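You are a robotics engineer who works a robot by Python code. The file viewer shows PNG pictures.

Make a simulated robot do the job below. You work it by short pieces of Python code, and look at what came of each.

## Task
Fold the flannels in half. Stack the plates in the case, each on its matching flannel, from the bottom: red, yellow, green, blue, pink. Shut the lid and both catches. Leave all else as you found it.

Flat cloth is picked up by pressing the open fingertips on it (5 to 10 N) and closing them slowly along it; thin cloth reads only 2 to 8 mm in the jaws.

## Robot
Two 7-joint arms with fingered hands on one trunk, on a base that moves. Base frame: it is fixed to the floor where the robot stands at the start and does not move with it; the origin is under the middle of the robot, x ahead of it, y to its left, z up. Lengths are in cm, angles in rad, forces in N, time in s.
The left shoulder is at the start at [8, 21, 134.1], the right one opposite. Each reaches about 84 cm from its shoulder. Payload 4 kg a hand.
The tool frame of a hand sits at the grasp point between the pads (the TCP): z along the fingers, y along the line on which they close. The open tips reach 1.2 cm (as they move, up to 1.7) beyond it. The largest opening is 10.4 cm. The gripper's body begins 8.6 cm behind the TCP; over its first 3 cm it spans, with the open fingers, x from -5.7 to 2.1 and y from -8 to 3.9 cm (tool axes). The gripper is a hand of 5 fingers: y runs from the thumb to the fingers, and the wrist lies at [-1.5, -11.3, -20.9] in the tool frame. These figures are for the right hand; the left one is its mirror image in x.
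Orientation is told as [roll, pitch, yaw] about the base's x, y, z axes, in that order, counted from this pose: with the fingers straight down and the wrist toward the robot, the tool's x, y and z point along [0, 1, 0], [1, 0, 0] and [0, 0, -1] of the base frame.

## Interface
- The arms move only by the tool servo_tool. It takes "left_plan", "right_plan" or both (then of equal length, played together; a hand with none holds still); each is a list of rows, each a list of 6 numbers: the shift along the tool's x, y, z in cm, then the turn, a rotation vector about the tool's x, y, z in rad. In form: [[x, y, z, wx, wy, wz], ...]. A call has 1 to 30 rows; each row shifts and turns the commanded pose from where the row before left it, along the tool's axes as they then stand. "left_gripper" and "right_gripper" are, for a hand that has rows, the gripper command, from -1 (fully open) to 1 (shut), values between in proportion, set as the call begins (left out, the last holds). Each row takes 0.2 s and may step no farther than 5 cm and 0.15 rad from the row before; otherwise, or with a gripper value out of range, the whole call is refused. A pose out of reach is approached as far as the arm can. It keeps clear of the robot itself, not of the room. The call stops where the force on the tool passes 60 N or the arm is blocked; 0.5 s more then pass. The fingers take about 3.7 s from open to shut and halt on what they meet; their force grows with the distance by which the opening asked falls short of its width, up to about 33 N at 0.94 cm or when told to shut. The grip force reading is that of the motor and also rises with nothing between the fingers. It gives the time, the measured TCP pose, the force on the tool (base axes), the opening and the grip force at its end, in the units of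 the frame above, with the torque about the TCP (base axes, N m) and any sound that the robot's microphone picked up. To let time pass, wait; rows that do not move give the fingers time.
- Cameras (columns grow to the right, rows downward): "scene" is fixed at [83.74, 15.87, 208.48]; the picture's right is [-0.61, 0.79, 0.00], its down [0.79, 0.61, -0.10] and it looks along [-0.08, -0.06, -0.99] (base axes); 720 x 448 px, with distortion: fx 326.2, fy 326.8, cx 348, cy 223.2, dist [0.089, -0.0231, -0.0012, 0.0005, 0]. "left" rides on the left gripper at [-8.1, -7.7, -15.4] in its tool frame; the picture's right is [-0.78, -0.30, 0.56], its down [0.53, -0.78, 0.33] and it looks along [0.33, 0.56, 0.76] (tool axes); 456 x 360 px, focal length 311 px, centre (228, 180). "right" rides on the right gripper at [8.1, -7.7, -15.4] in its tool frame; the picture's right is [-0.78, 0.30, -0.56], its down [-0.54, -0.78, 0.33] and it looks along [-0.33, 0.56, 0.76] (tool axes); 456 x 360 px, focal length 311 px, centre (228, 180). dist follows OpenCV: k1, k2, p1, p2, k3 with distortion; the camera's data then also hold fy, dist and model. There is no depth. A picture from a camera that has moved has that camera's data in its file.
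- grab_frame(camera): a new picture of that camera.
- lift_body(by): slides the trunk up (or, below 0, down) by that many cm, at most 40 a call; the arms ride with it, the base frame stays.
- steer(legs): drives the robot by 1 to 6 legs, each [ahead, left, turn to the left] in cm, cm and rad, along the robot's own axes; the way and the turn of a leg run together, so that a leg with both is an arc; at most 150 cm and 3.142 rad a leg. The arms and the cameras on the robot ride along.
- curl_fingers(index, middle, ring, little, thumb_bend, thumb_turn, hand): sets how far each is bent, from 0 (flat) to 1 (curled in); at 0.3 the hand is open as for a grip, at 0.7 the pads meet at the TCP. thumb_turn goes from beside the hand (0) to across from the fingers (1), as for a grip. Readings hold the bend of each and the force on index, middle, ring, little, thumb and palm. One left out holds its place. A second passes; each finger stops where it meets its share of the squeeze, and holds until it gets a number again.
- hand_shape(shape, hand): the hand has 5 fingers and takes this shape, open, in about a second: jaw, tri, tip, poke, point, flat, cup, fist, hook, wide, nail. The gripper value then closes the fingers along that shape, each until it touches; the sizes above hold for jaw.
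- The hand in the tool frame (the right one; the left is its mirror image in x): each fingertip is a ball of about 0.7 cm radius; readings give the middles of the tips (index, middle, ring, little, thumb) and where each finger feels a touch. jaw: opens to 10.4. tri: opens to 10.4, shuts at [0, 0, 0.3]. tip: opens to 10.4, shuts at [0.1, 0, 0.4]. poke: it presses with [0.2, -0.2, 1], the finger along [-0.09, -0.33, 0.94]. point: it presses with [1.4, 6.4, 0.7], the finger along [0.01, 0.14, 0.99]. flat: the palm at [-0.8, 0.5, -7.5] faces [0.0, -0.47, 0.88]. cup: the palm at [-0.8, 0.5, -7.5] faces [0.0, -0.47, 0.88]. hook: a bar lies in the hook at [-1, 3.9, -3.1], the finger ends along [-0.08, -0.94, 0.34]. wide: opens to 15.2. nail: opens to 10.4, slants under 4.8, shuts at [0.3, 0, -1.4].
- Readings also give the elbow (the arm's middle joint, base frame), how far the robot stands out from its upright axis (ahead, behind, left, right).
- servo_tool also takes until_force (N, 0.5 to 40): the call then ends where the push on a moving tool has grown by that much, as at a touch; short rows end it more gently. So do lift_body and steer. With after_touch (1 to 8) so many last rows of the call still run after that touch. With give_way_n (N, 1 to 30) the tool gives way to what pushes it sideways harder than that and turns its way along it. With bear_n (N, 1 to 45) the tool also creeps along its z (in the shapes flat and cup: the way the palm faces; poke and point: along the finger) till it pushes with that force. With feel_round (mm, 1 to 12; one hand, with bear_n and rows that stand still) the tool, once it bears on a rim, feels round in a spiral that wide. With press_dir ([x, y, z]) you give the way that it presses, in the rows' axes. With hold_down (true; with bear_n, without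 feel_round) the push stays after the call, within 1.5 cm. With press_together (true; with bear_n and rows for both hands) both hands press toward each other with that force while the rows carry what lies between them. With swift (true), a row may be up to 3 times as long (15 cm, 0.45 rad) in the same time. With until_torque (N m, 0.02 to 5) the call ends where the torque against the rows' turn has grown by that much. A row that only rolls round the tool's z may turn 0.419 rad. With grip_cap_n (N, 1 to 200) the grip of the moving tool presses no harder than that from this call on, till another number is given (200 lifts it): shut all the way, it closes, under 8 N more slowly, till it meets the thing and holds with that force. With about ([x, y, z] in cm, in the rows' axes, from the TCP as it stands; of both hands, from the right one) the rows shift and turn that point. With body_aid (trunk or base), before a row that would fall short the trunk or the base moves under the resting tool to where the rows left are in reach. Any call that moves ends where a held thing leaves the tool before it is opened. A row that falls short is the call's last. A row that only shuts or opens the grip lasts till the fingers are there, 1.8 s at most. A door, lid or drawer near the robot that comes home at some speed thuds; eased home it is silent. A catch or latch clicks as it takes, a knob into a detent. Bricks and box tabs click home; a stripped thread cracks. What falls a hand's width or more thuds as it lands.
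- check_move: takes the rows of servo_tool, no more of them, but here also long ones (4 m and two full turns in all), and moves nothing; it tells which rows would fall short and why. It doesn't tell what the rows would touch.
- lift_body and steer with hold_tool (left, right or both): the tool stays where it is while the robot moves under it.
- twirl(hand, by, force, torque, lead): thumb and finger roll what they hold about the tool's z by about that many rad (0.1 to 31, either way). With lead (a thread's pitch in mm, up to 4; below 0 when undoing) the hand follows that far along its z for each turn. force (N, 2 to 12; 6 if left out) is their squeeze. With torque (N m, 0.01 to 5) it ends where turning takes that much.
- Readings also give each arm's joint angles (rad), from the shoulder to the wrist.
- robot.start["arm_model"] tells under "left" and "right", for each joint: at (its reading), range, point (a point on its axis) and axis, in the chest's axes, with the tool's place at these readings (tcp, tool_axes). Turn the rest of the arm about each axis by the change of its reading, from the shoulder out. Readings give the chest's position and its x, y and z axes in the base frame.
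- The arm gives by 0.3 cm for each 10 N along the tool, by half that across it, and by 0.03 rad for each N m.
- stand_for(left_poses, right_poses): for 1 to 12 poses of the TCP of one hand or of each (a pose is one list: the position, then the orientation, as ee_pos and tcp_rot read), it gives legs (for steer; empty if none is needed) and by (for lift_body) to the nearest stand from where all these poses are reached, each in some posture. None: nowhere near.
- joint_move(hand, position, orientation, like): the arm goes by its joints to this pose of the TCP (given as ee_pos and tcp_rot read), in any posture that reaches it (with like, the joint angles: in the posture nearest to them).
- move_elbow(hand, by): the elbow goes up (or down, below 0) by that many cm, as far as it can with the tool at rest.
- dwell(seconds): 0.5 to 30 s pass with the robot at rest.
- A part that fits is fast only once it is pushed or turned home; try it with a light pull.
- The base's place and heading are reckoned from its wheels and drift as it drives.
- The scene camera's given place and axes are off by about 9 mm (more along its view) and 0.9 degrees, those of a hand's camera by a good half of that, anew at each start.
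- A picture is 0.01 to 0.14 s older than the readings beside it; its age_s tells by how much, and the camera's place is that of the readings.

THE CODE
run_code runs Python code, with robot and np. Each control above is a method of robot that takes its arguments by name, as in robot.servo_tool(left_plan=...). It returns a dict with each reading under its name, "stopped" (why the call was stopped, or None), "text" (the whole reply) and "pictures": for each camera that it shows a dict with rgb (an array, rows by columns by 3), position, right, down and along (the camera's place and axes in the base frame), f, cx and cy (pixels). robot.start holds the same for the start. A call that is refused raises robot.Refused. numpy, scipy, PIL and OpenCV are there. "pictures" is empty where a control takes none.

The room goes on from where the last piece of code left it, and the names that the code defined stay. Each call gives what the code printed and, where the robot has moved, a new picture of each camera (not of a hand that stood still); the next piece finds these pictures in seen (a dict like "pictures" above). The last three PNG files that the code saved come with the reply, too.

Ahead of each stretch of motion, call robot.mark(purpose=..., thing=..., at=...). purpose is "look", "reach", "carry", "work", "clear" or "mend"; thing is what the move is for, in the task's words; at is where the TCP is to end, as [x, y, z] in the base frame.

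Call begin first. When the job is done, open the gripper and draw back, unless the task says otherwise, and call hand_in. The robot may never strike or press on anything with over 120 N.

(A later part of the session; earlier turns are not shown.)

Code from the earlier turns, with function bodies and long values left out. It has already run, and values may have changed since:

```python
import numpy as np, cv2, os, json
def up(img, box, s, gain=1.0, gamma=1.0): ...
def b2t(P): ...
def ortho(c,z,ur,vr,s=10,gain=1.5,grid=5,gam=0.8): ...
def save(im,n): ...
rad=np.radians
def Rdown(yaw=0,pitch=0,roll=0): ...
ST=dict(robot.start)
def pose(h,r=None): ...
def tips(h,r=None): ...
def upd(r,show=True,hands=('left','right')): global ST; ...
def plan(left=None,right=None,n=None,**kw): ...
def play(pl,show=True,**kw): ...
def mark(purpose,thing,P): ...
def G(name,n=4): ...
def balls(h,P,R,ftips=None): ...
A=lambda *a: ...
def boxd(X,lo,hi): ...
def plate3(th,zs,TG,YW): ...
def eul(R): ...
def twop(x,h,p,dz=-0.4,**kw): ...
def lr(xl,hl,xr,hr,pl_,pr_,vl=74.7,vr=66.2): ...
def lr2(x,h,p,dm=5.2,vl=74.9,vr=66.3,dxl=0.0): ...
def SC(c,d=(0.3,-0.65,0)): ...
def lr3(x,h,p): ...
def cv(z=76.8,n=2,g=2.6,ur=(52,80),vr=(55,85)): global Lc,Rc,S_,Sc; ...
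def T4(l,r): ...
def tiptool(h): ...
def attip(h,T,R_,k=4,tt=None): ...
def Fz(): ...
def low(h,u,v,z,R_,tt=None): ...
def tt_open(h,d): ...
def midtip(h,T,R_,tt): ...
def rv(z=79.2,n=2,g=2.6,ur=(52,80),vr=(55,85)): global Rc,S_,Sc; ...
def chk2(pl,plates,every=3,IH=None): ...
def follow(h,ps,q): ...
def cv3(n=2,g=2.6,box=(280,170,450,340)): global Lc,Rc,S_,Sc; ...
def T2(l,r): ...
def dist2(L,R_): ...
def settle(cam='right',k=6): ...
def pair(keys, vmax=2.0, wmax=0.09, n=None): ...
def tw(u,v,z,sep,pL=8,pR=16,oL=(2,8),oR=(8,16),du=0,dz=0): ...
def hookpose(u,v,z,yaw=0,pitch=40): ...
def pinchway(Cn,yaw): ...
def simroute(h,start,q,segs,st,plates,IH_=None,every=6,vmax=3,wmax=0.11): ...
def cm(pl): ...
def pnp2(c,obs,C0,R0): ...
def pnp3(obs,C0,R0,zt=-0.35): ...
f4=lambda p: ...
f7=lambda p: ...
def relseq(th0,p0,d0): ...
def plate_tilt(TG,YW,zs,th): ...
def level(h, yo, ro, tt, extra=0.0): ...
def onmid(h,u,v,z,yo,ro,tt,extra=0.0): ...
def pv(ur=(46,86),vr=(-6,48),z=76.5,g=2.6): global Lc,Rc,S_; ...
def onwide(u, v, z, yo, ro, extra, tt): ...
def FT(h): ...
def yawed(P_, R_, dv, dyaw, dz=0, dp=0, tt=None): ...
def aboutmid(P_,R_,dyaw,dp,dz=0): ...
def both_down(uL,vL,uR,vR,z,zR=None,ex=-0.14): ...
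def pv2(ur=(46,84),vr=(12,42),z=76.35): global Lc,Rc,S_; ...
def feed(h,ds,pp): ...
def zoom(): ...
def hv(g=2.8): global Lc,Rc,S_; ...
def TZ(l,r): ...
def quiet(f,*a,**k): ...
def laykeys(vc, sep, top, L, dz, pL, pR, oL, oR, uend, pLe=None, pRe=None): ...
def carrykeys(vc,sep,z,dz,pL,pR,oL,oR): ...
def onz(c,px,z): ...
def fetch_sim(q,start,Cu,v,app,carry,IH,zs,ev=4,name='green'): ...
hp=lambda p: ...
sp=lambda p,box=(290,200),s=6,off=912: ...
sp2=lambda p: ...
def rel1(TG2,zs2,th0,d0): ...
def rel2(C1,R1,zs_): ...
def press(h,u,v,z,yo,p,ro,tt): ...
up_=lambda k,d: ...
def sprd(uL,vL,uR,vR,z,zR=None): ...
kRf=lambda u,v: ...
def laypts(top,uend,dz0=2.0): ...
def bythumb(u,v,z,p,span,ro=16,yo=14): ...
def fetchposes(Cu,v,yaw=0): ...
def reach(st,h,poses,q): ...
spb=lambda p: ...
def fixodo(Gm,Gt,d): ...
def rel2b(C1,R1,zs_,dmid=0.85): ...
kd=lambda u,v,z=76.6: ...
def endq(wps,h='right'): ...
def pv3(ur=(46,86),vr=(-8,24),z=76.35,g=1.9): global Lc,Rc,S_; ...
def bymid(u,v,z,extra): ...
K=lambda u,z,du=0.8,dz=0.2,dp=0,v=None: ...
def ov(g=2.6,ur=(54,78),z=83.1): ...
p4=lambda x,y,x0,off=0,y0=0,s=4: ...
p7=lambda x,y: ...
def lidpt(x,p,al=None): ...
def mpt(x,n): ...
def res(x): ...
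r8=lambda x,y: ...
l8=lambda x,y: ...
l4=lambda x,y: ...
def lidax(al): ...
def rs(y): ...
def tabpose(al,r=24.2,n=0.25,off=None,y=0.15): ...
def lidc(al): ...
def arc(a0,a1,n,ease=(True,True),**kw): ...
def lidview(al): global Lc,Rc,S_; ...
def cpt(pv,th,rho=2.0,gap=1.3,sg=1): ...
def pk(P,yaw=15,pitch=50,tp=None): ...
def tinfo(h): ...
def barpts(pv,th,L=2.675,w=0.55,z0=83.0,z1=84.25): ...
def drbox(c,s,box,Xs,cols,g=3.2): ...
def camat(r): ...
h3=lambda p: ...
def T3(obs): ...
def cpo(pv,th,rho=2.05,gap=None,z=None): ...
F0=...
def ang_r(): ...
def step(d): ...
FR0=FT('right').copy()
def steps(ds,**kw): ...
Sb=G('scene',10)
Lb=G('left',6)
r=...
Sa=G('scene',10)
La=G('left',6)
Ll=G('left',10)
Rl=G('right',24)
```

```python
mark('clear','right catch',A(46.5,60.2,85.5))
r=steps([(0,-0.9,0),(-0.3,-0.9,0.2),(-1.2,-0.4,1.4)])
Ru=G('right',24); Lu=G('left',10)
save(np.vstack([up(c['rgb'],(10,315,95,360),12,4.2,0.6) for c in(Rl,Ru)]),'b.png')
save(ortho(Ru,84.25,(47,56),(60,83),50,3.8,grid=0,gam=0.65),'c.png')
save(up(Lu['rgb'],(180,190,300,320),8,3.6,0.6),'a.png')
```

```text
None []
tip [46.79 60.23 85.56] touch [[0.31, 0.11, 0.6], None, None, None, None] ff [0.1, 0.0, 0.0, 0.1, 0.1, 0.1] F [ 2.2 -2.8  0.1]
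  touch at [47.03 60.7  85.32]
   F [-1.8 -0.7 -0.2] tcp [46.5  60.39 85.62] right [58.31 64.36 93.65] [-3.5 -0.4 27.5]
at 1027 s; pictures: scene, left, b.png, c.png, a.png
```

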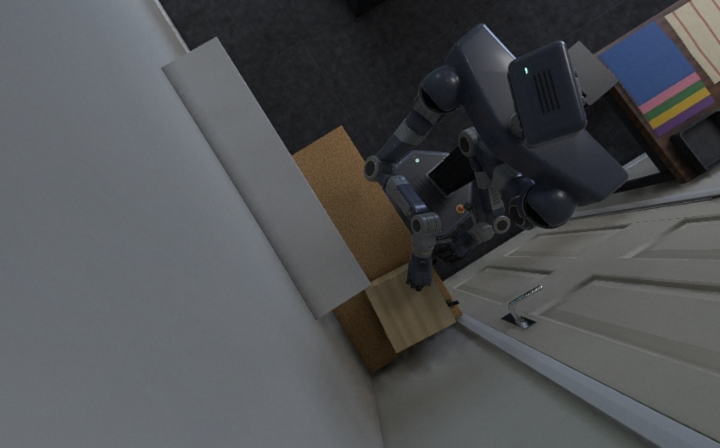

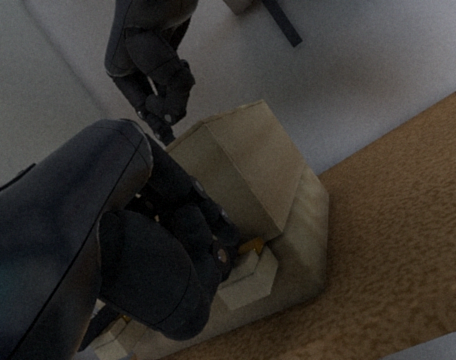

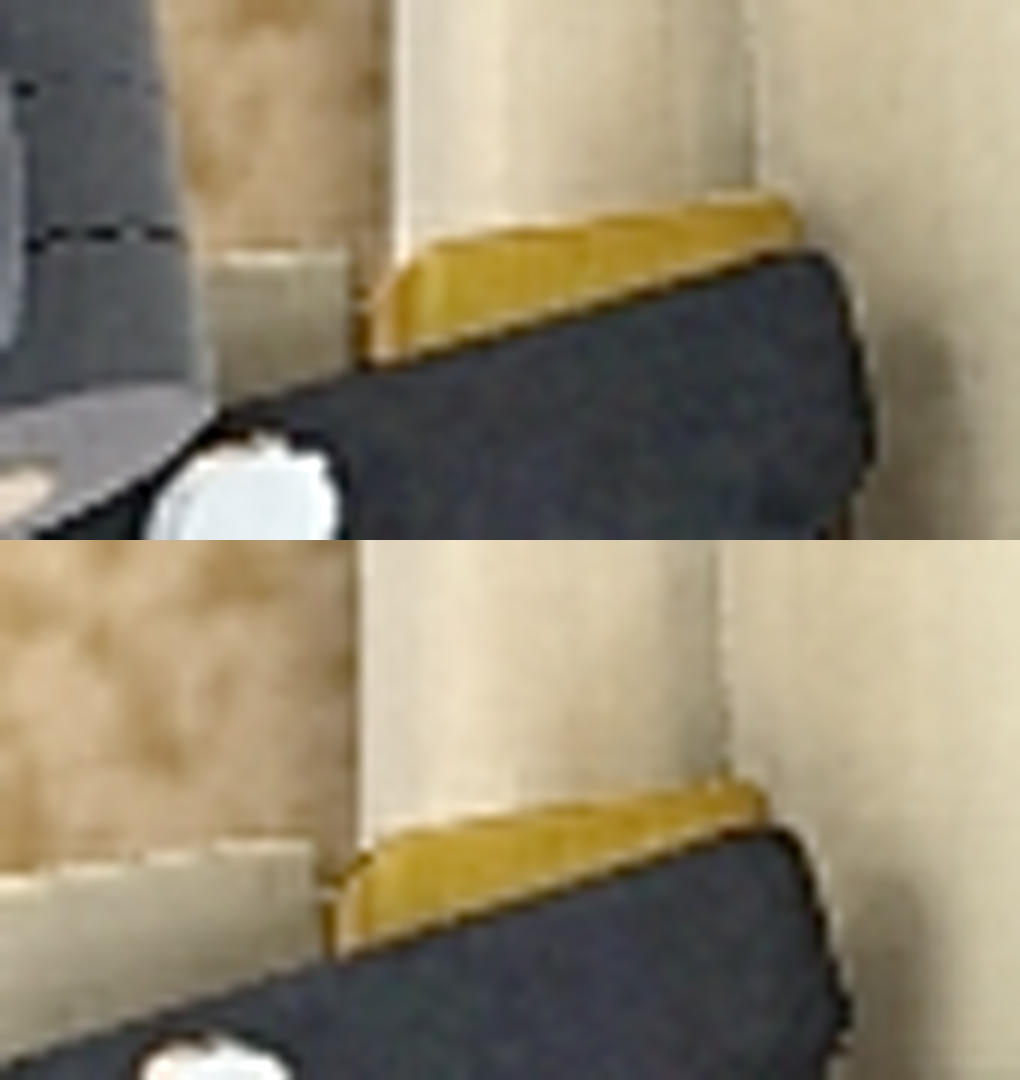

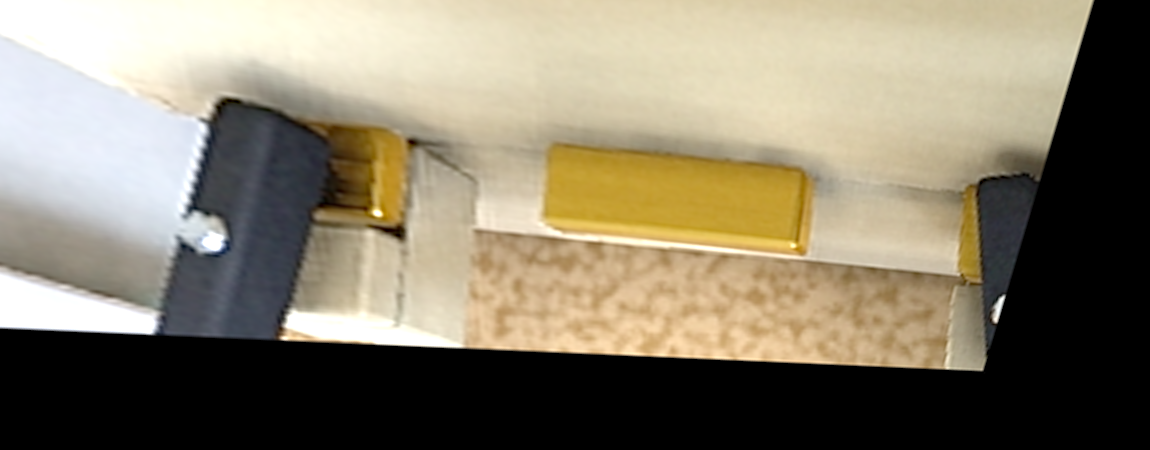

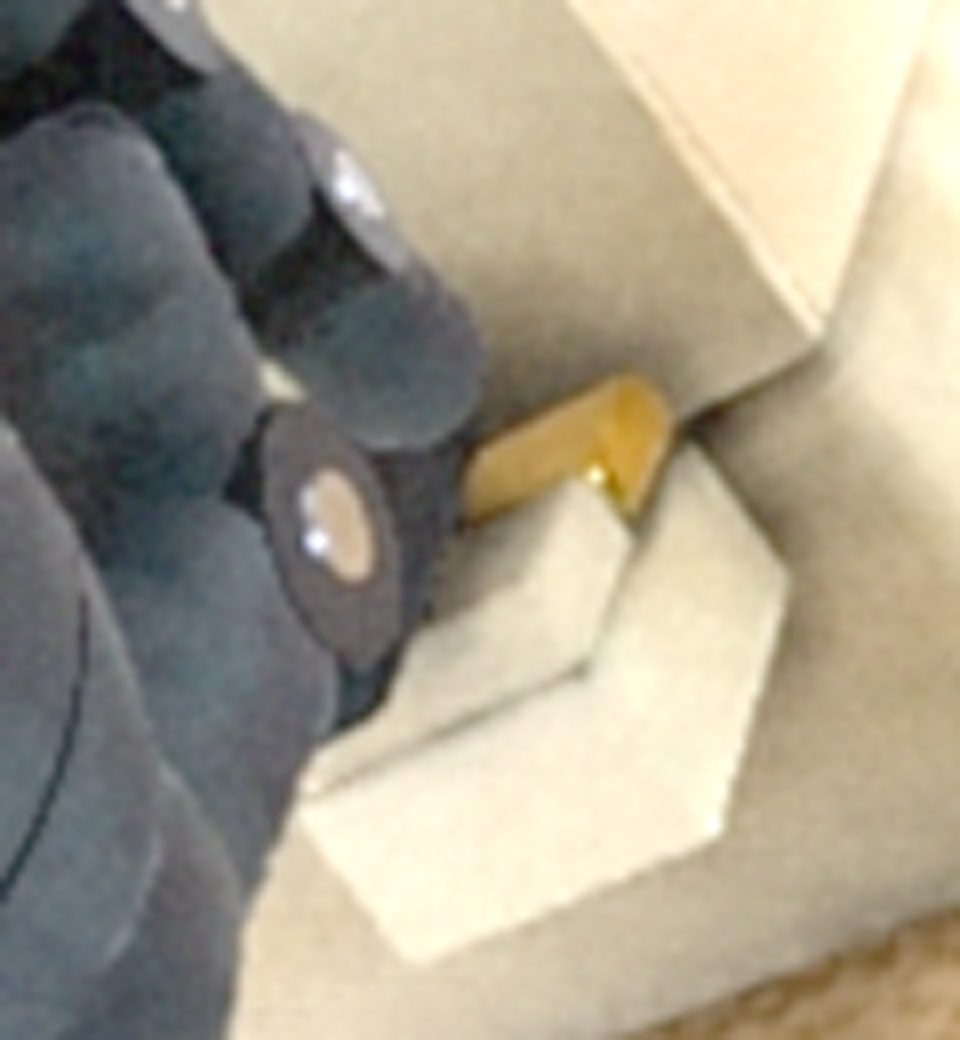

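```python
S=SC(G('scene',16))
save(ortho(S,84.4,(46,56),(56,85),40,3.4,grid=1),'b.png')
hz=lambda p,box,s:(np.array(p,float)+.5)/s-.5+box
print('lid front-right bottom corner',onz(Lu,hz((822,342),(180,190),8),82.0), onz(Ll,hz((782,222),(200,190),9),82.0))
print('lid top front-right',onz(Lu,(203,121),93),'back-right',onz(Lu,(264,99),93))
# left screw from right cam
print('left screw',onz(Rl,hz((428,235),(0,130),13),84.45),'right screw',onz(Rl,hz((265,545),(10,315),13),84.45))
save(up(Lu['rgb'],(0,0,456,360),2.5,3,0.7),'a.png')
```

```text
lid front-right bottom corner [52.49 58.92 82.  ] [52.4  58.93 82.  ]
lid top front-right [54.85 59.67 93.  ] back-right [77.61 56.79 93.  ]
left screw [51.28 78.74 84.45] right screw [49.73 62.84 84.45]
at 1027 s; pictures: b.png, a.png
```

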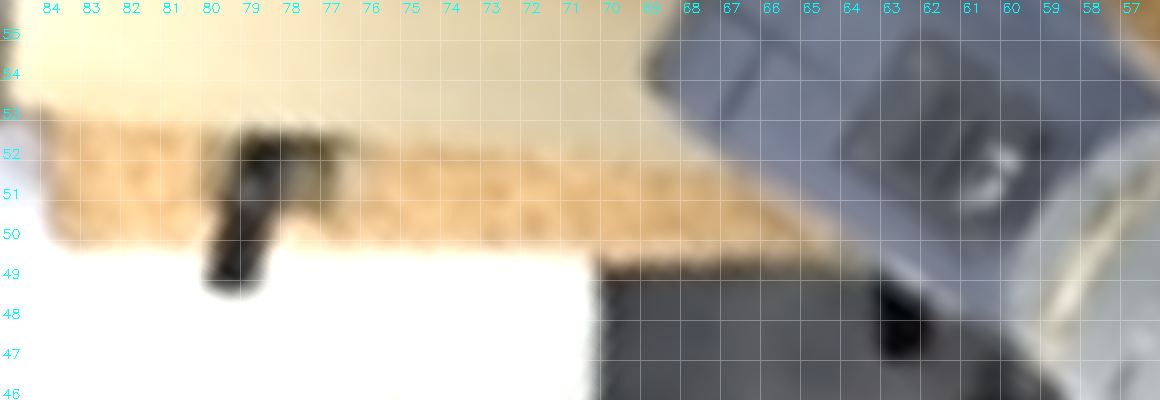

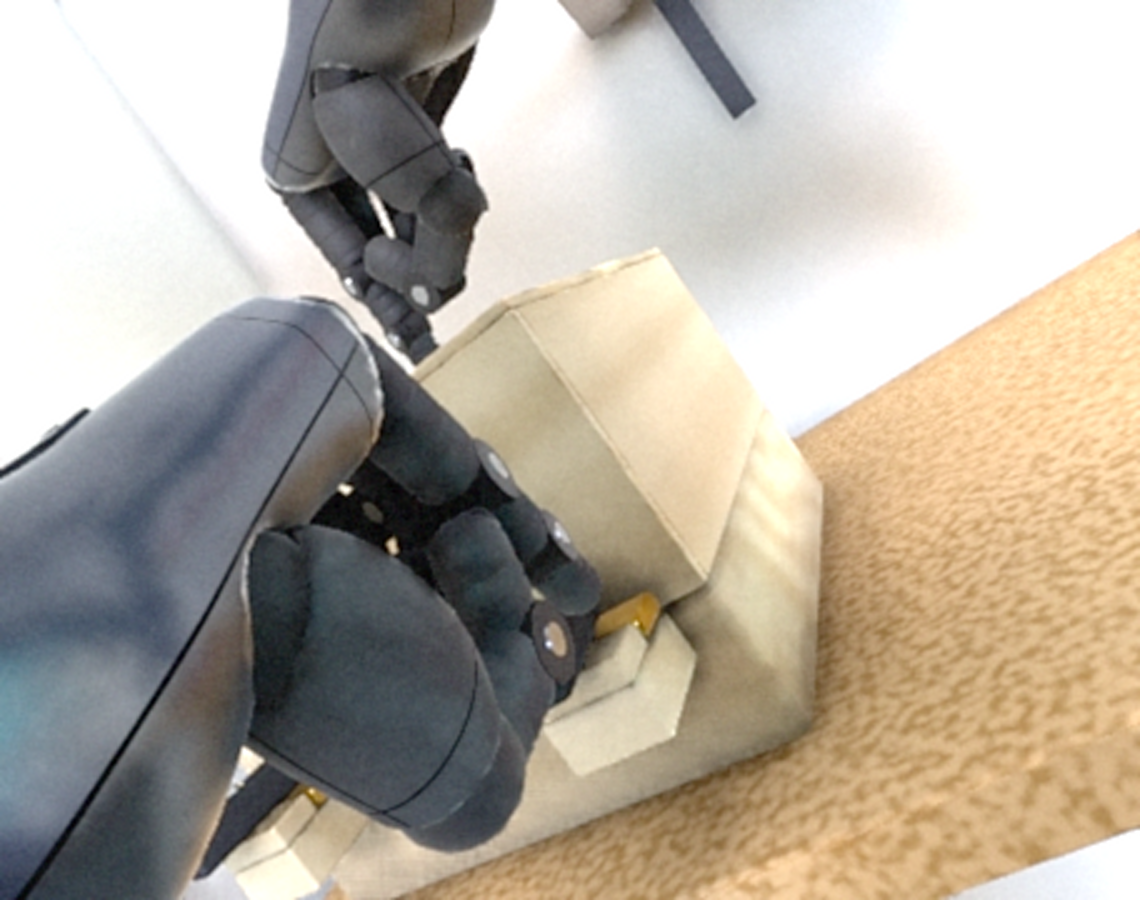

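```python
PSI=-5.6; ex=A(np.cos(rad(PSI)),np.sin(rad(PSI)),0); ey=A(-np.sin(rad(PSI)),np.cos(rad(PSI)),0)
PVL=A(51.27,78.72,83.75); PVR=A(49.73,62.84,83.75)
t=rad(80); dL=ex*np.sin(t)-ey*np.cos(t); nL=ex*np.cos(t)+ey*np.sin(t)
TL=PVL-1.9*dL+1.85*nL; print(np.round(TL,2),np.round(nL,2))
TPR=A(0.15,-0.02,0.31)
for yl,yr,pr in ((12,80,68),(15,70,68),(10,85,60)):
    RR=Rdown(yr,pr); PR_=A(55.2,57.3,87.5)-RR@TPR
    wr=[(A(58.2,63.5,96.5),Rdown(57,25)),(A(56.5,55.5,96),Rdown((55+yr)/2,45)),(PR_+A(0,-2,2),RR),(PR_,RR)]
    wl=[pk(A(45.8,66,87),4),pk(A(46.5,78,87.2),yl),pk(TL+A(-1.2,0.4,1.8),yl),pk(TL,yl)]
    pl=plan(left=wl,right=wr)
    print(yl,yr,pr,len(pl['left']),cm(pl)[0][:200]); print(chk2(pl,{},4))
```

```text
[49.94 81.01 83.75] [0.27 0.96 0.  ]
12 80 68 11 every row is in reach
 0  l [46.3 61.3 85.9] q[ 1.3 -1.  -0.1  2.2  1.5 -1.3 -1.9] 1.5 k1#7 r [58.3 64.1 94.8] q[-0.1  0.8 -0.9  1.7  0.3 -1.2  0.4] 9.7 k1#7 | apart 10.6
 4  l [45.7 71.2 87.3] q[ 1.3 -0.7  0.   2.2  1.5 -1.3 -1.6] 5.0 k2#7 r [56.6 55.6 96.1] q[ 0.4  0.4 -1.1  2.   0.7 -0.8 -0.2] 9.2 table#18 | apart 16.3
 5  l [45.8 73.9 87.4] q[ 1.3 -0.6  0.   2.2  1.5 -1.3 -1.5] 3.3 k2#7 r [56.2 55.3 95.5] q[ 0.6  0.3 -1.2  2.   0.9 -0.7 -0.5] 10.1 k1#7 | apart 16.7
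 6  l [46.1 76.6 87.4] q[ 1.3 -0.5  0.   2.2  1.5 -1.3 -1.5] 2.8 k2#7 r [55.8 55.2 94.2] q[ 0.8  0.2 -1.3  1.9  1.3 -0.7 -0.9] 8.8 k1#7 | apart 17.3
 7  l [46.6 79.2 87.3] q[ 1.3 -0.4 -0.   2.1  1.5 -1.2 -1.4] 2.3 k2#7 r [55.5 55.1 92.3] q[ 0.9  0.1 -1.3  1.8  1.6 -0.8 -1.3] 7.1 k1#7 | apart 18.1
 8  l [48.  81.3 86.2] q[ 1.3 -0.3 -0.   2.   1.4 -1.2 -1.4] 0.6 k2#7 r [55.3 55.  90.2] q[ 0.9  0.1 -1.3  1.7  1.8 -0.9 -1.6] 5.3 k1#7 | apart 19.3
 9  l [49.2 81.4 84.7] q[ 1.3 -0.3 -0.1  2.   1.4 -1.1 -1.5] -0.7 k2#7 r [55.3 56.1 88.4] q[ 0.9  0.1 -1.3  1.6  2.  -0.8 -1.8] 3.4 k1#7 | apart 19.2
10  l [49.7 81.1 84. ] q[ 1.3 -0.3 -0.1  2.   1.5 -1.1 -1.5] -1.0 k2#7 r [55.3 57.  87.6] q[ 0.8  0.1 -1.3  1.5  2.1 -0.8 -1.8] 2.4 k1#7 | apart 18.9
-0.9835636586305156
15 70 68 10 every row is in reach
 0  l [46.3 61.4 86. ] q[ 1.3 -1.  -0.1  2.2  1.5 -1.3 -1.9] 1.6 k1#7 r [58.3 64.1 94.9] q[-0.1  0.8 -0.9  1.7  0.3 -1.2  0.4] 9.8 k1#7 | apart 10.6
 4  l [45.7 72.5 87.4] q[ 1.3 -0.7 -0.   2.2  1.5 -1.3 -1.6] 4.1 k2#7 r [56.4 55.4 95.9] q[ 0.5  0.3 -1.1  2.1  0.6 -0.7 -0.2] 10.5 k1#7 | apart 14.8
 5  l [46.  75.5 87.4] q[ 1.3 -0.6 -0.   2.2  1.5 -1.2 -1.5] 2.9 k2#7 r [55.9 55.2 94.7] q[ 0.7  0.1 -1.3  2.   0.9 -0.6 -0.7] 9.3 k1#7 | apart 14.7
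 6  l [46.3 78.6 87.4] q[ 1.3 -0.5 -0.   2.2  1.5 -1.2 -1.5] 2.5 k2#7 r [55.5 55.1 92.7] q[ 0.9 -0.2 -1.2  1.9  1.3 -0.8 -1.3] 7.5 k1#7 | apart 12.5
 7  l [47.7 81.  86.4] q[ 1.3 -0.4 -0.1  2.1  1.4 -1.1 -1.4] 0.9 k2#7 r [55.3 55.  90.3] q[ 0.9 -0.2 -1.1  1.8  1.6 -0.9 -1.6] 5.5 k1#7 | apart 14.0
 8  l [49.2 81.4 84.8] q[ 1.3 -0.4 -0.1  2.   1.4 -1.1 -1.5] -0.7 k2#7 r [55.2 56.  88.4] q[ 0.9 -0.2 -1.1  1.7  1.7 -0.9 -1.8] 3.4 k1#7 | apart 14.4
 9  l [49.7 81.1 84. ] q[ 1.3 -0.4 -0.1  2.   1.4 -1.1 -1.5] -1.0 k2#7 r [55.2 57.  87.6] q[ 0.9 -0.2 -1.2  1.6  1.7 -0.9 -1.8] 2.4 k1#7 | apart 14.2
-0.9801556870270787
10 85 60 10 every row is in reach
 0  l [46.3 61.4 86. ] q[ 1.3 -1.  -0.1  2.2  1.5 -1.3 -1.9] 1.6 k1#7 r [58.3 64.1 94.9] q[-0.1  0.8 -0.9  1.7  0.3 -1.2  0.4] 9.8 k1#7 | apart 10.7
 4  l [45.7 72.5 87.4] q[ 1.3 -0.6  0.   2.2  1.5 -1.3 -1.5] 4.1 k2#7 r [56.6 55.6 96.1] q[ 0.5  0.4 -1.1  2.   0.8 -0.8 -0.3] 9.0 table#18 | apart 17.2
 5  l [46.  75.6 87.4] q[ 1.3 -0.5  0.   2.2  1.5 -1.3 -1.5] 2.9 k2#7 r [56.1 55.3 95.2] q[ 0.6  0.3 -1.2  2.   1.1 -0.7 -0.6] 9.8 k1#7 | apart 18.3
 6  l [46.4 78.6 87.4] q[ 1.3 -0.4  0.   2.1  1.5 -1.3 -1.4] 2.5 k2#7 r [55.6 55.1 93.1] q[ 0.7  0.3 -1.2  1.9  1.4 -0.7 -1. ] 7.8 k1#7 | apart 19.7
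 7  l [47.7 81.1 86.4] q[ 1.3 -0.3 -0.   2.   1.5 -1.2 -1.4] 0.9 k2#7 r [55.3 55.  90.4] q[ 0.8  0.2 -1.2  1.7  1.7 -0.8 -1.4] 5.4 k1#7 | apart 21.5
 8  l [49.2 81.4 84.8] q[ 1.3 -0.3 -0.1  2.   1.5 -1.2 -1.4] -0.7 k2#7 r [55.3 56.  88.5] q[ 0.7  0.2 -1.2  1.6  1.9 -0.8 -1.5] 3.3 k1#7 | apart 21.6
 9  l [49.7 81.1 84. ] q[ 1.3 -0.3 -0.1  1.9  1.5 -1.2 -1.5] -1.0 k2#7 r [55.3 57.  87.7] q[ 0.7  0.3 -1.2  1.6  1.9 -0.8 -1.6] 2.3 k1#7 | apart 21.2
-0.9858417573355922
at 1027 s; pictures: scene
```

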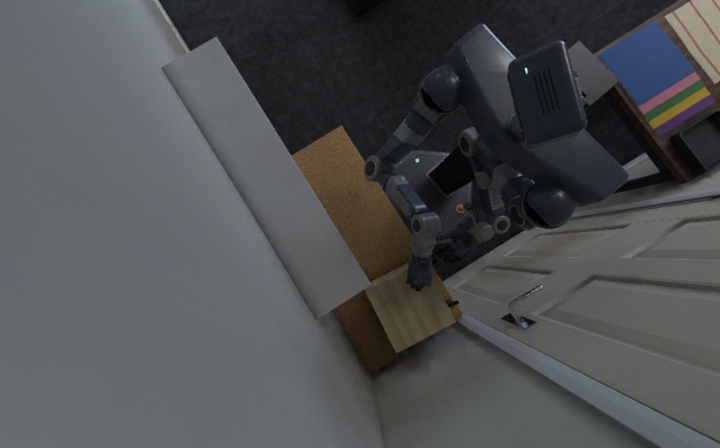

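```python
yl,yr,pr=13,80,68
RR=Rdown(yr,pr); PR_=A(55.2,57.3,88.0)-RR@TPR
wr=[(A(58.2,63.8,97),Rdown(57,25)),(A(56.5,55.5,96.5),Rdown((55+yr)/2,45)),(PR_+A(0,-2,2),RR),(PR_,RR)]
wl=[pk(A(45.8,66,87),4),pk(A(46.5,78,87.2),yl),pk(TL+A(-1.2,0.2,1.8),yl),pk(TL,yl)]
pl=plan(left=wl,right=wr)
worst=9
for P_,R_ in pl['left']:
    b=balls('left',P_,R_); X=np.array([x[0] for x in b]); rr=np.array([x[1] for x in b])
    d1=(boxd(X,(45.5,86.5,0),(51.5,89,220))-rr).min(); d2=(88.5-X[:,1]-rr).min(); worst=min(worst,d1,d2)
print('room at frame',round(worst,2)); c_=cm(pl)[0]; print(c_[:80])
if worst>0.4 and c_.startswith('every'):
    mark('reach','left catch',pl['left'][-1][0])
    r=play(pl); F0=FT('left').copy(); FR0=FT('right').copy(); tinfo('left'); tinfo('right')
    Lb=G('left',10); Rb=G('right',6); Sb=G('scene',10)
    save(np.hstack([up(c['rgb'],(0,0,456,360),2,3,0.7) for c in(Lb,Rb)]),'a.png')
```

```text
room at frame 1.51
every row is in reach
t 1031.0 stopped None stand [ 16.65  38.53   8.04 112.86]
  | left joints allow a turn about the tool's z of: [4.887, -1.396]
  | right joints allow a turn about the tool's z of: [0.524, -5.236]
  | stops so far: 2, the hardest at 64 N
  left tcp [49.63 81.1  83.96] F [ 1.31 -2.19  0.7 ] gap 0.0 ff [0.0, 0.0, 0.0, 0.0, 0.1, 0.0] el [19.62 48.15 85.6 ] q [ 1.26 -0.37 -0.07  1.98  1.46 -1.11 -1.5 ]
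  right tcp [55.45 56.78 86.63] F [ 1.14  1.57 -1.  ] gap 0.0 ff [0.1, 0.1, 0.0, 0.0, 0.1, 0.0] el [27.02 17.18 82.9 ] q [ 0.82  0.04 -1.24  1.55  1.92 -0.85 -1.77]
tip [49.95 81.01 83.9 ] touch [[0.31, 0.11, 0.6], None, None, None, None] ff [0.0, 0.0, 0.0, 0.0, 0.1, 0.0] F [ 1.3 -2.2  0.7]
  touch at [50.08 81.53 83.66]
tip [55.09 56.88 86.23] touch [[0.29, 0.76, 1.03], None, None, None, None] ff [0.1, 0.1, 0.0, 0.0, 0.1, 0.0] F [ 1.1  1.6 -1. ]
  touch at [55.4  58.07 86.91]
at 1031 s; pictures: scene, right, left, a.png
```

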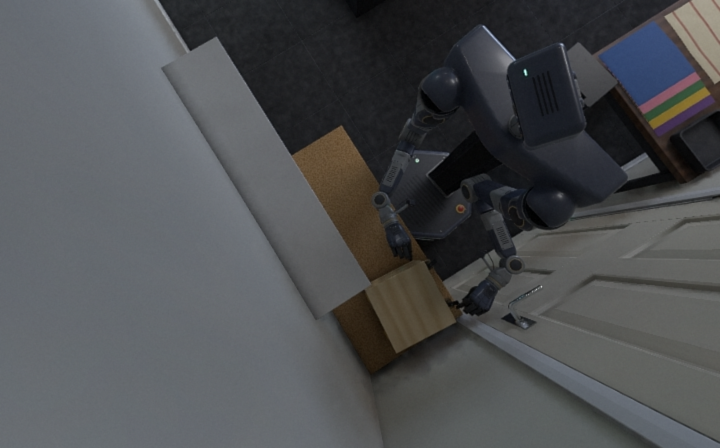

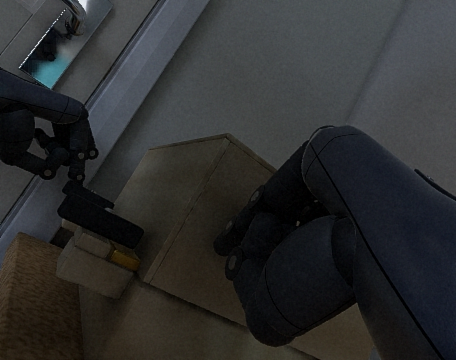

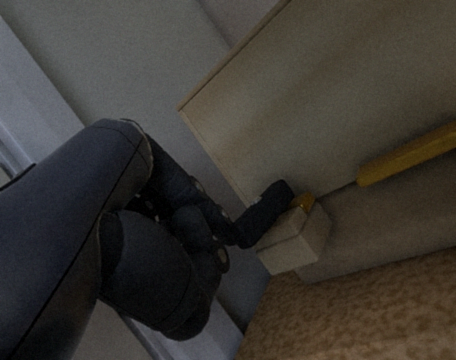

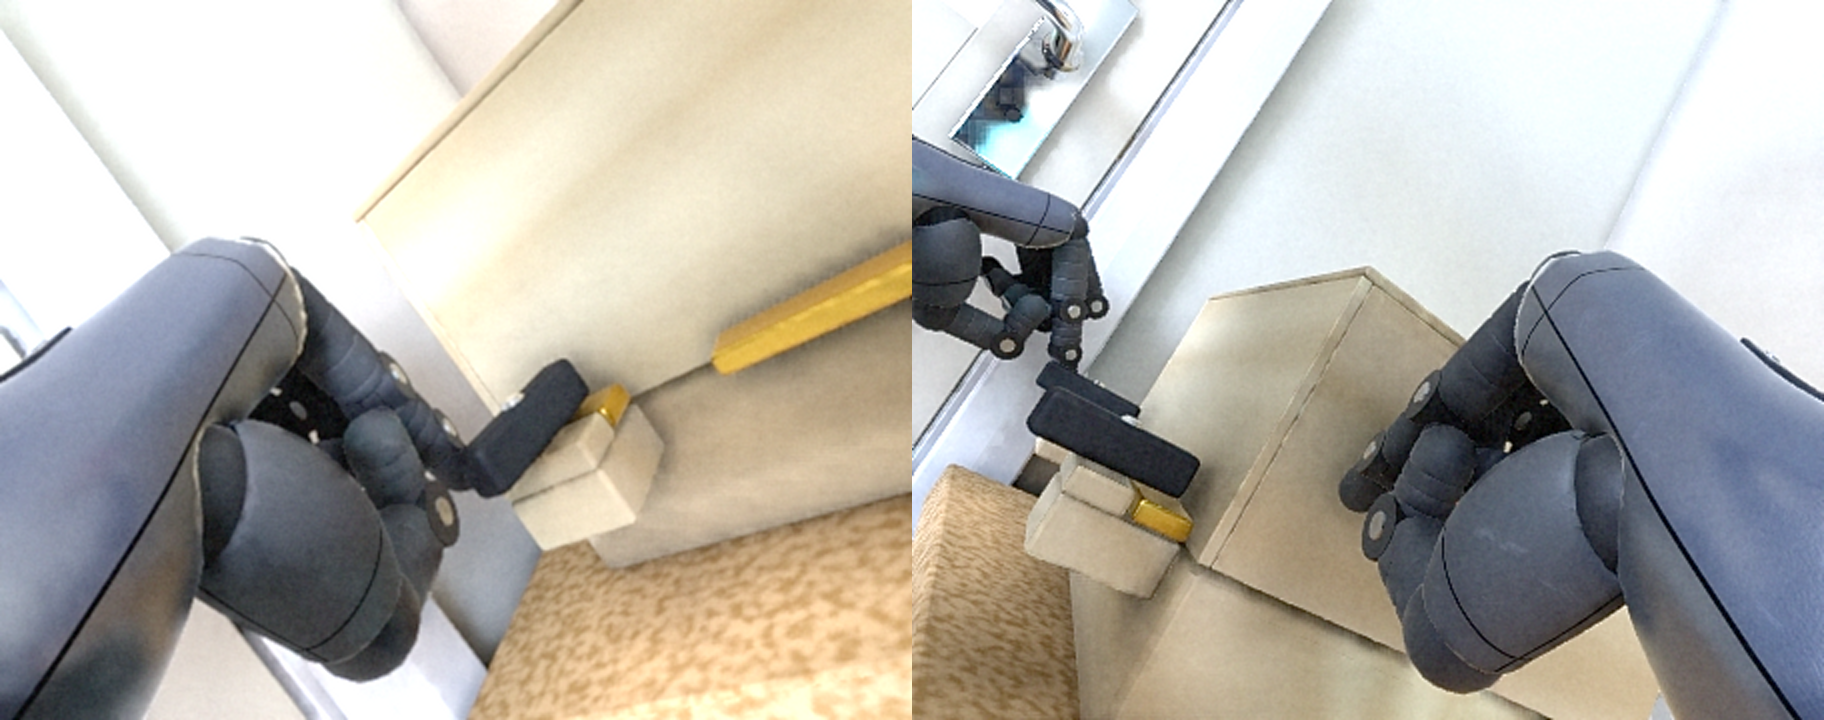

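```python
save(up(G('right',16)['rgb'],(45,170,165,300),8,4,0.6),'c.png')
def both(dl,dr_,**kw):
    RL=pose('left')[1]; RR=pose('right')[1]
    r=robot.servo_tool(left_plan=[[*map(float,RL.T@A(*d)),0,0,0] for d in dl],right_plan=[[*map(float,RR.T@A(*d)),0,0,0] for d in dr_],**kw); upd(r,False)
    print(r['stopped'],[ln for ln in r['text'].split('\n') if not ln.startswith(('left','right','time','trunk','robot x','stands out','chest','stops so'))])
    for h,f0 in(('left',F0),('right',FR0)): print('  ',h,'tip',np.round(tips(h)[0],2),'tcp',np.round(pose(h)[0],2),'ff',ST[h+'_finger forces'][0],'F',np.round(FT(h)-f0,1)[:3])
    return r
mark('work','left catch',A(49.5,80.3,84))
CL_=np.zeros(3); CR_=np.zeros(3); pics=[]
seq=[([(-0.15,-0.6,-0.1),(0,-0.5,-0.05)],[(0.1,1.0,0.3),(0.03,0.5,0)])]+[([(0,-0.3,-0.03)]*2,[(0.03,0.3,0)]*2)]*3
for dl,dr_ in seq:
    f0=ST['left_finger forces'][0]
    r=both(dl,dr_); CL_+=np.sum(dl,0); CR_+=np.sum(dr_,0); pics.append(G('left',3))
    f=ST['left_finger forces'][0]; T=tips('left')[0]
    if r['stopped'] or f>23 or (f<f0+1.0) or T[2]>84.35 or T[0]<49.0: break
save(np.hstack([up(c['rgb'],(210,160,340,290),3,3.4,0.65) for c in [Lb]+pics]),'a.png')
```

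```text
None []
   left tip [50.17 80.54 83.9 ] tcp [49.32 80.53 83.77] ff 10.3 F [ 0.4 11.   2.4]
   right tip [55.19 57.91 86.52] tcp [55.6  58.09 87.14] ff 6.0 F [-2.  -7.2  2.4]
None ['heard: click']
   left tip [50.04 80.24 83.98] tcp [49.19 80.22 83.85] ff 19.6 F [ 1.7 20.5  3.6]
   right tip [55.17 57.98 86.51] tcp [55.69 58.24 87.22] ff 20.7 F [ -5.6 -21.1   2.5]
None []
   left tip [49.91 80.05 83.95] tcp [49.06 80.31 83.88] ff 37.7 F [ 6.  37.2  4. ]
   right tip [55.6  57.99 86.54] tcp [56.12 58.4  87.43] ff 32.6 F [ -4.1 -34.    7.5]
at 1034 s; pictures: scene, right, left, c.png, a.png
```

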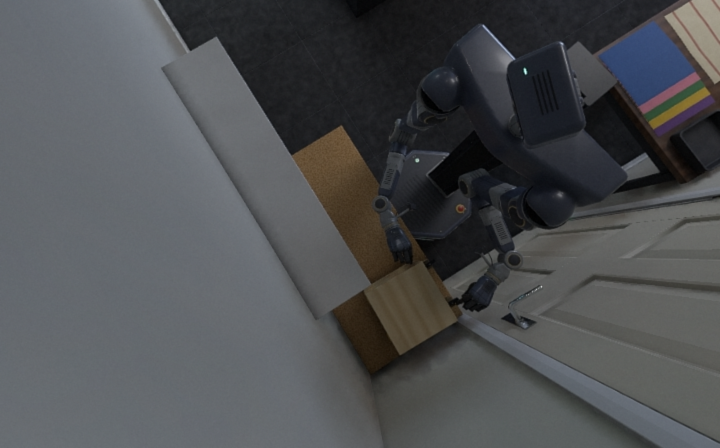

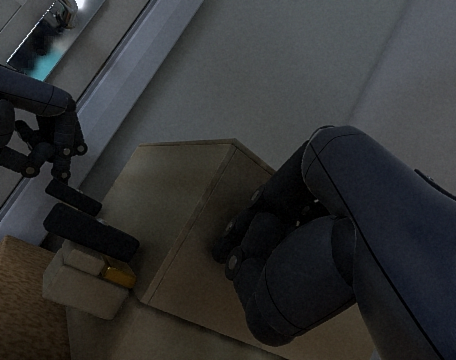

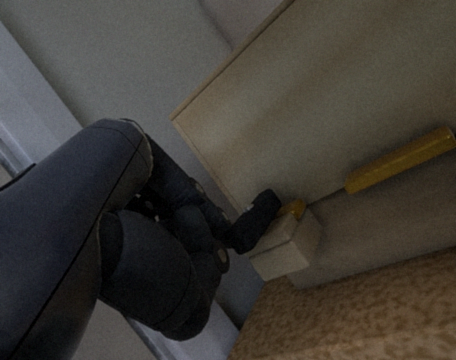

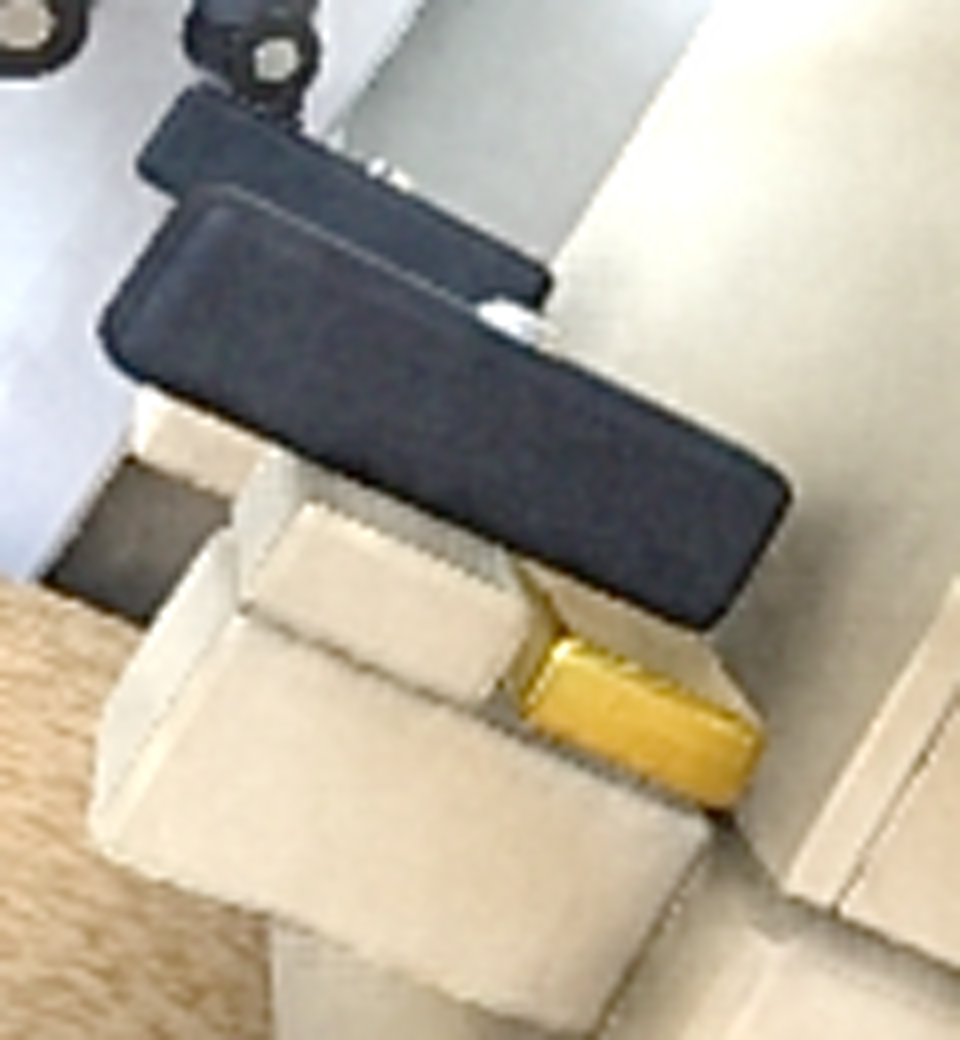

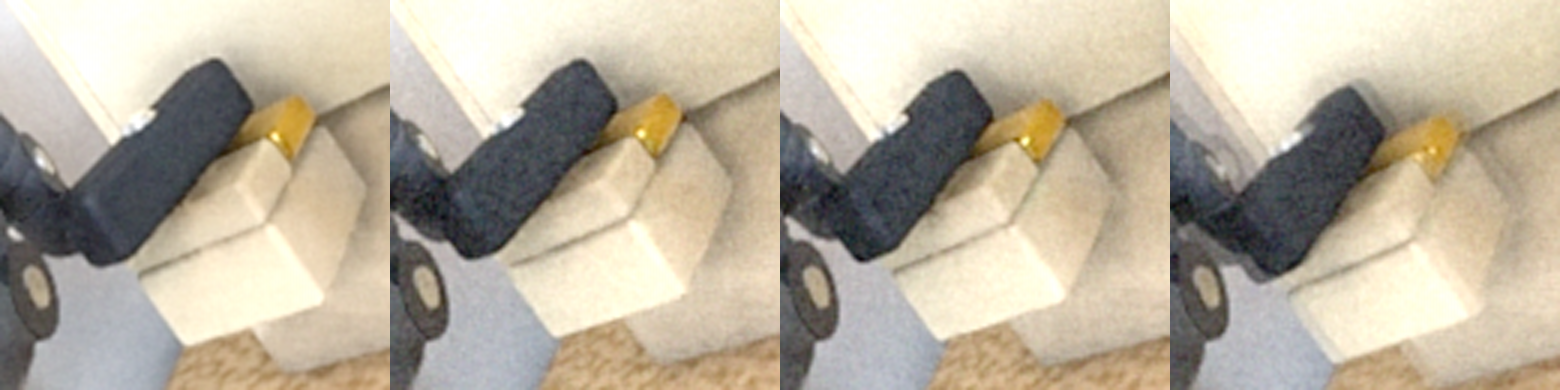

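```python
mark('clear','left catch',A(49,81,84.5))
r=both([(0,0.7,0.05),(0,0.7,0.05),(-0.2,0.9,0.3)],[(0,-0.55,0),(0,-0.55,0),(0,-1.3,0)])
La=G('left',12); Ra=G('right',12); S=SC(G('scene',16))
save(ortho(S,84.4,(44,82),(50,90),25,2.8,grid=5),'b.png')
save(up(La['rgb'],(200,150,350,300),7,3.4,0.65),'a.png')
save(up(Ra['rgb'],(20,130,200,340),5,4,0.6),'c.png')
```

```text
None []
   left tip [49.56 80.98 83.88] tcp [49.28 81.15 84.01] ff 0.0 F [ 0.2 -2.5 -0.3]
   right tip [56.   57.93 87.86] tcp [55.84 56.86 86.98] ff 3.1 F [ 0.9 -4.1  1. ]
at 1036 s; pictures: scene, right, left, b.png, a.png, c.png
```

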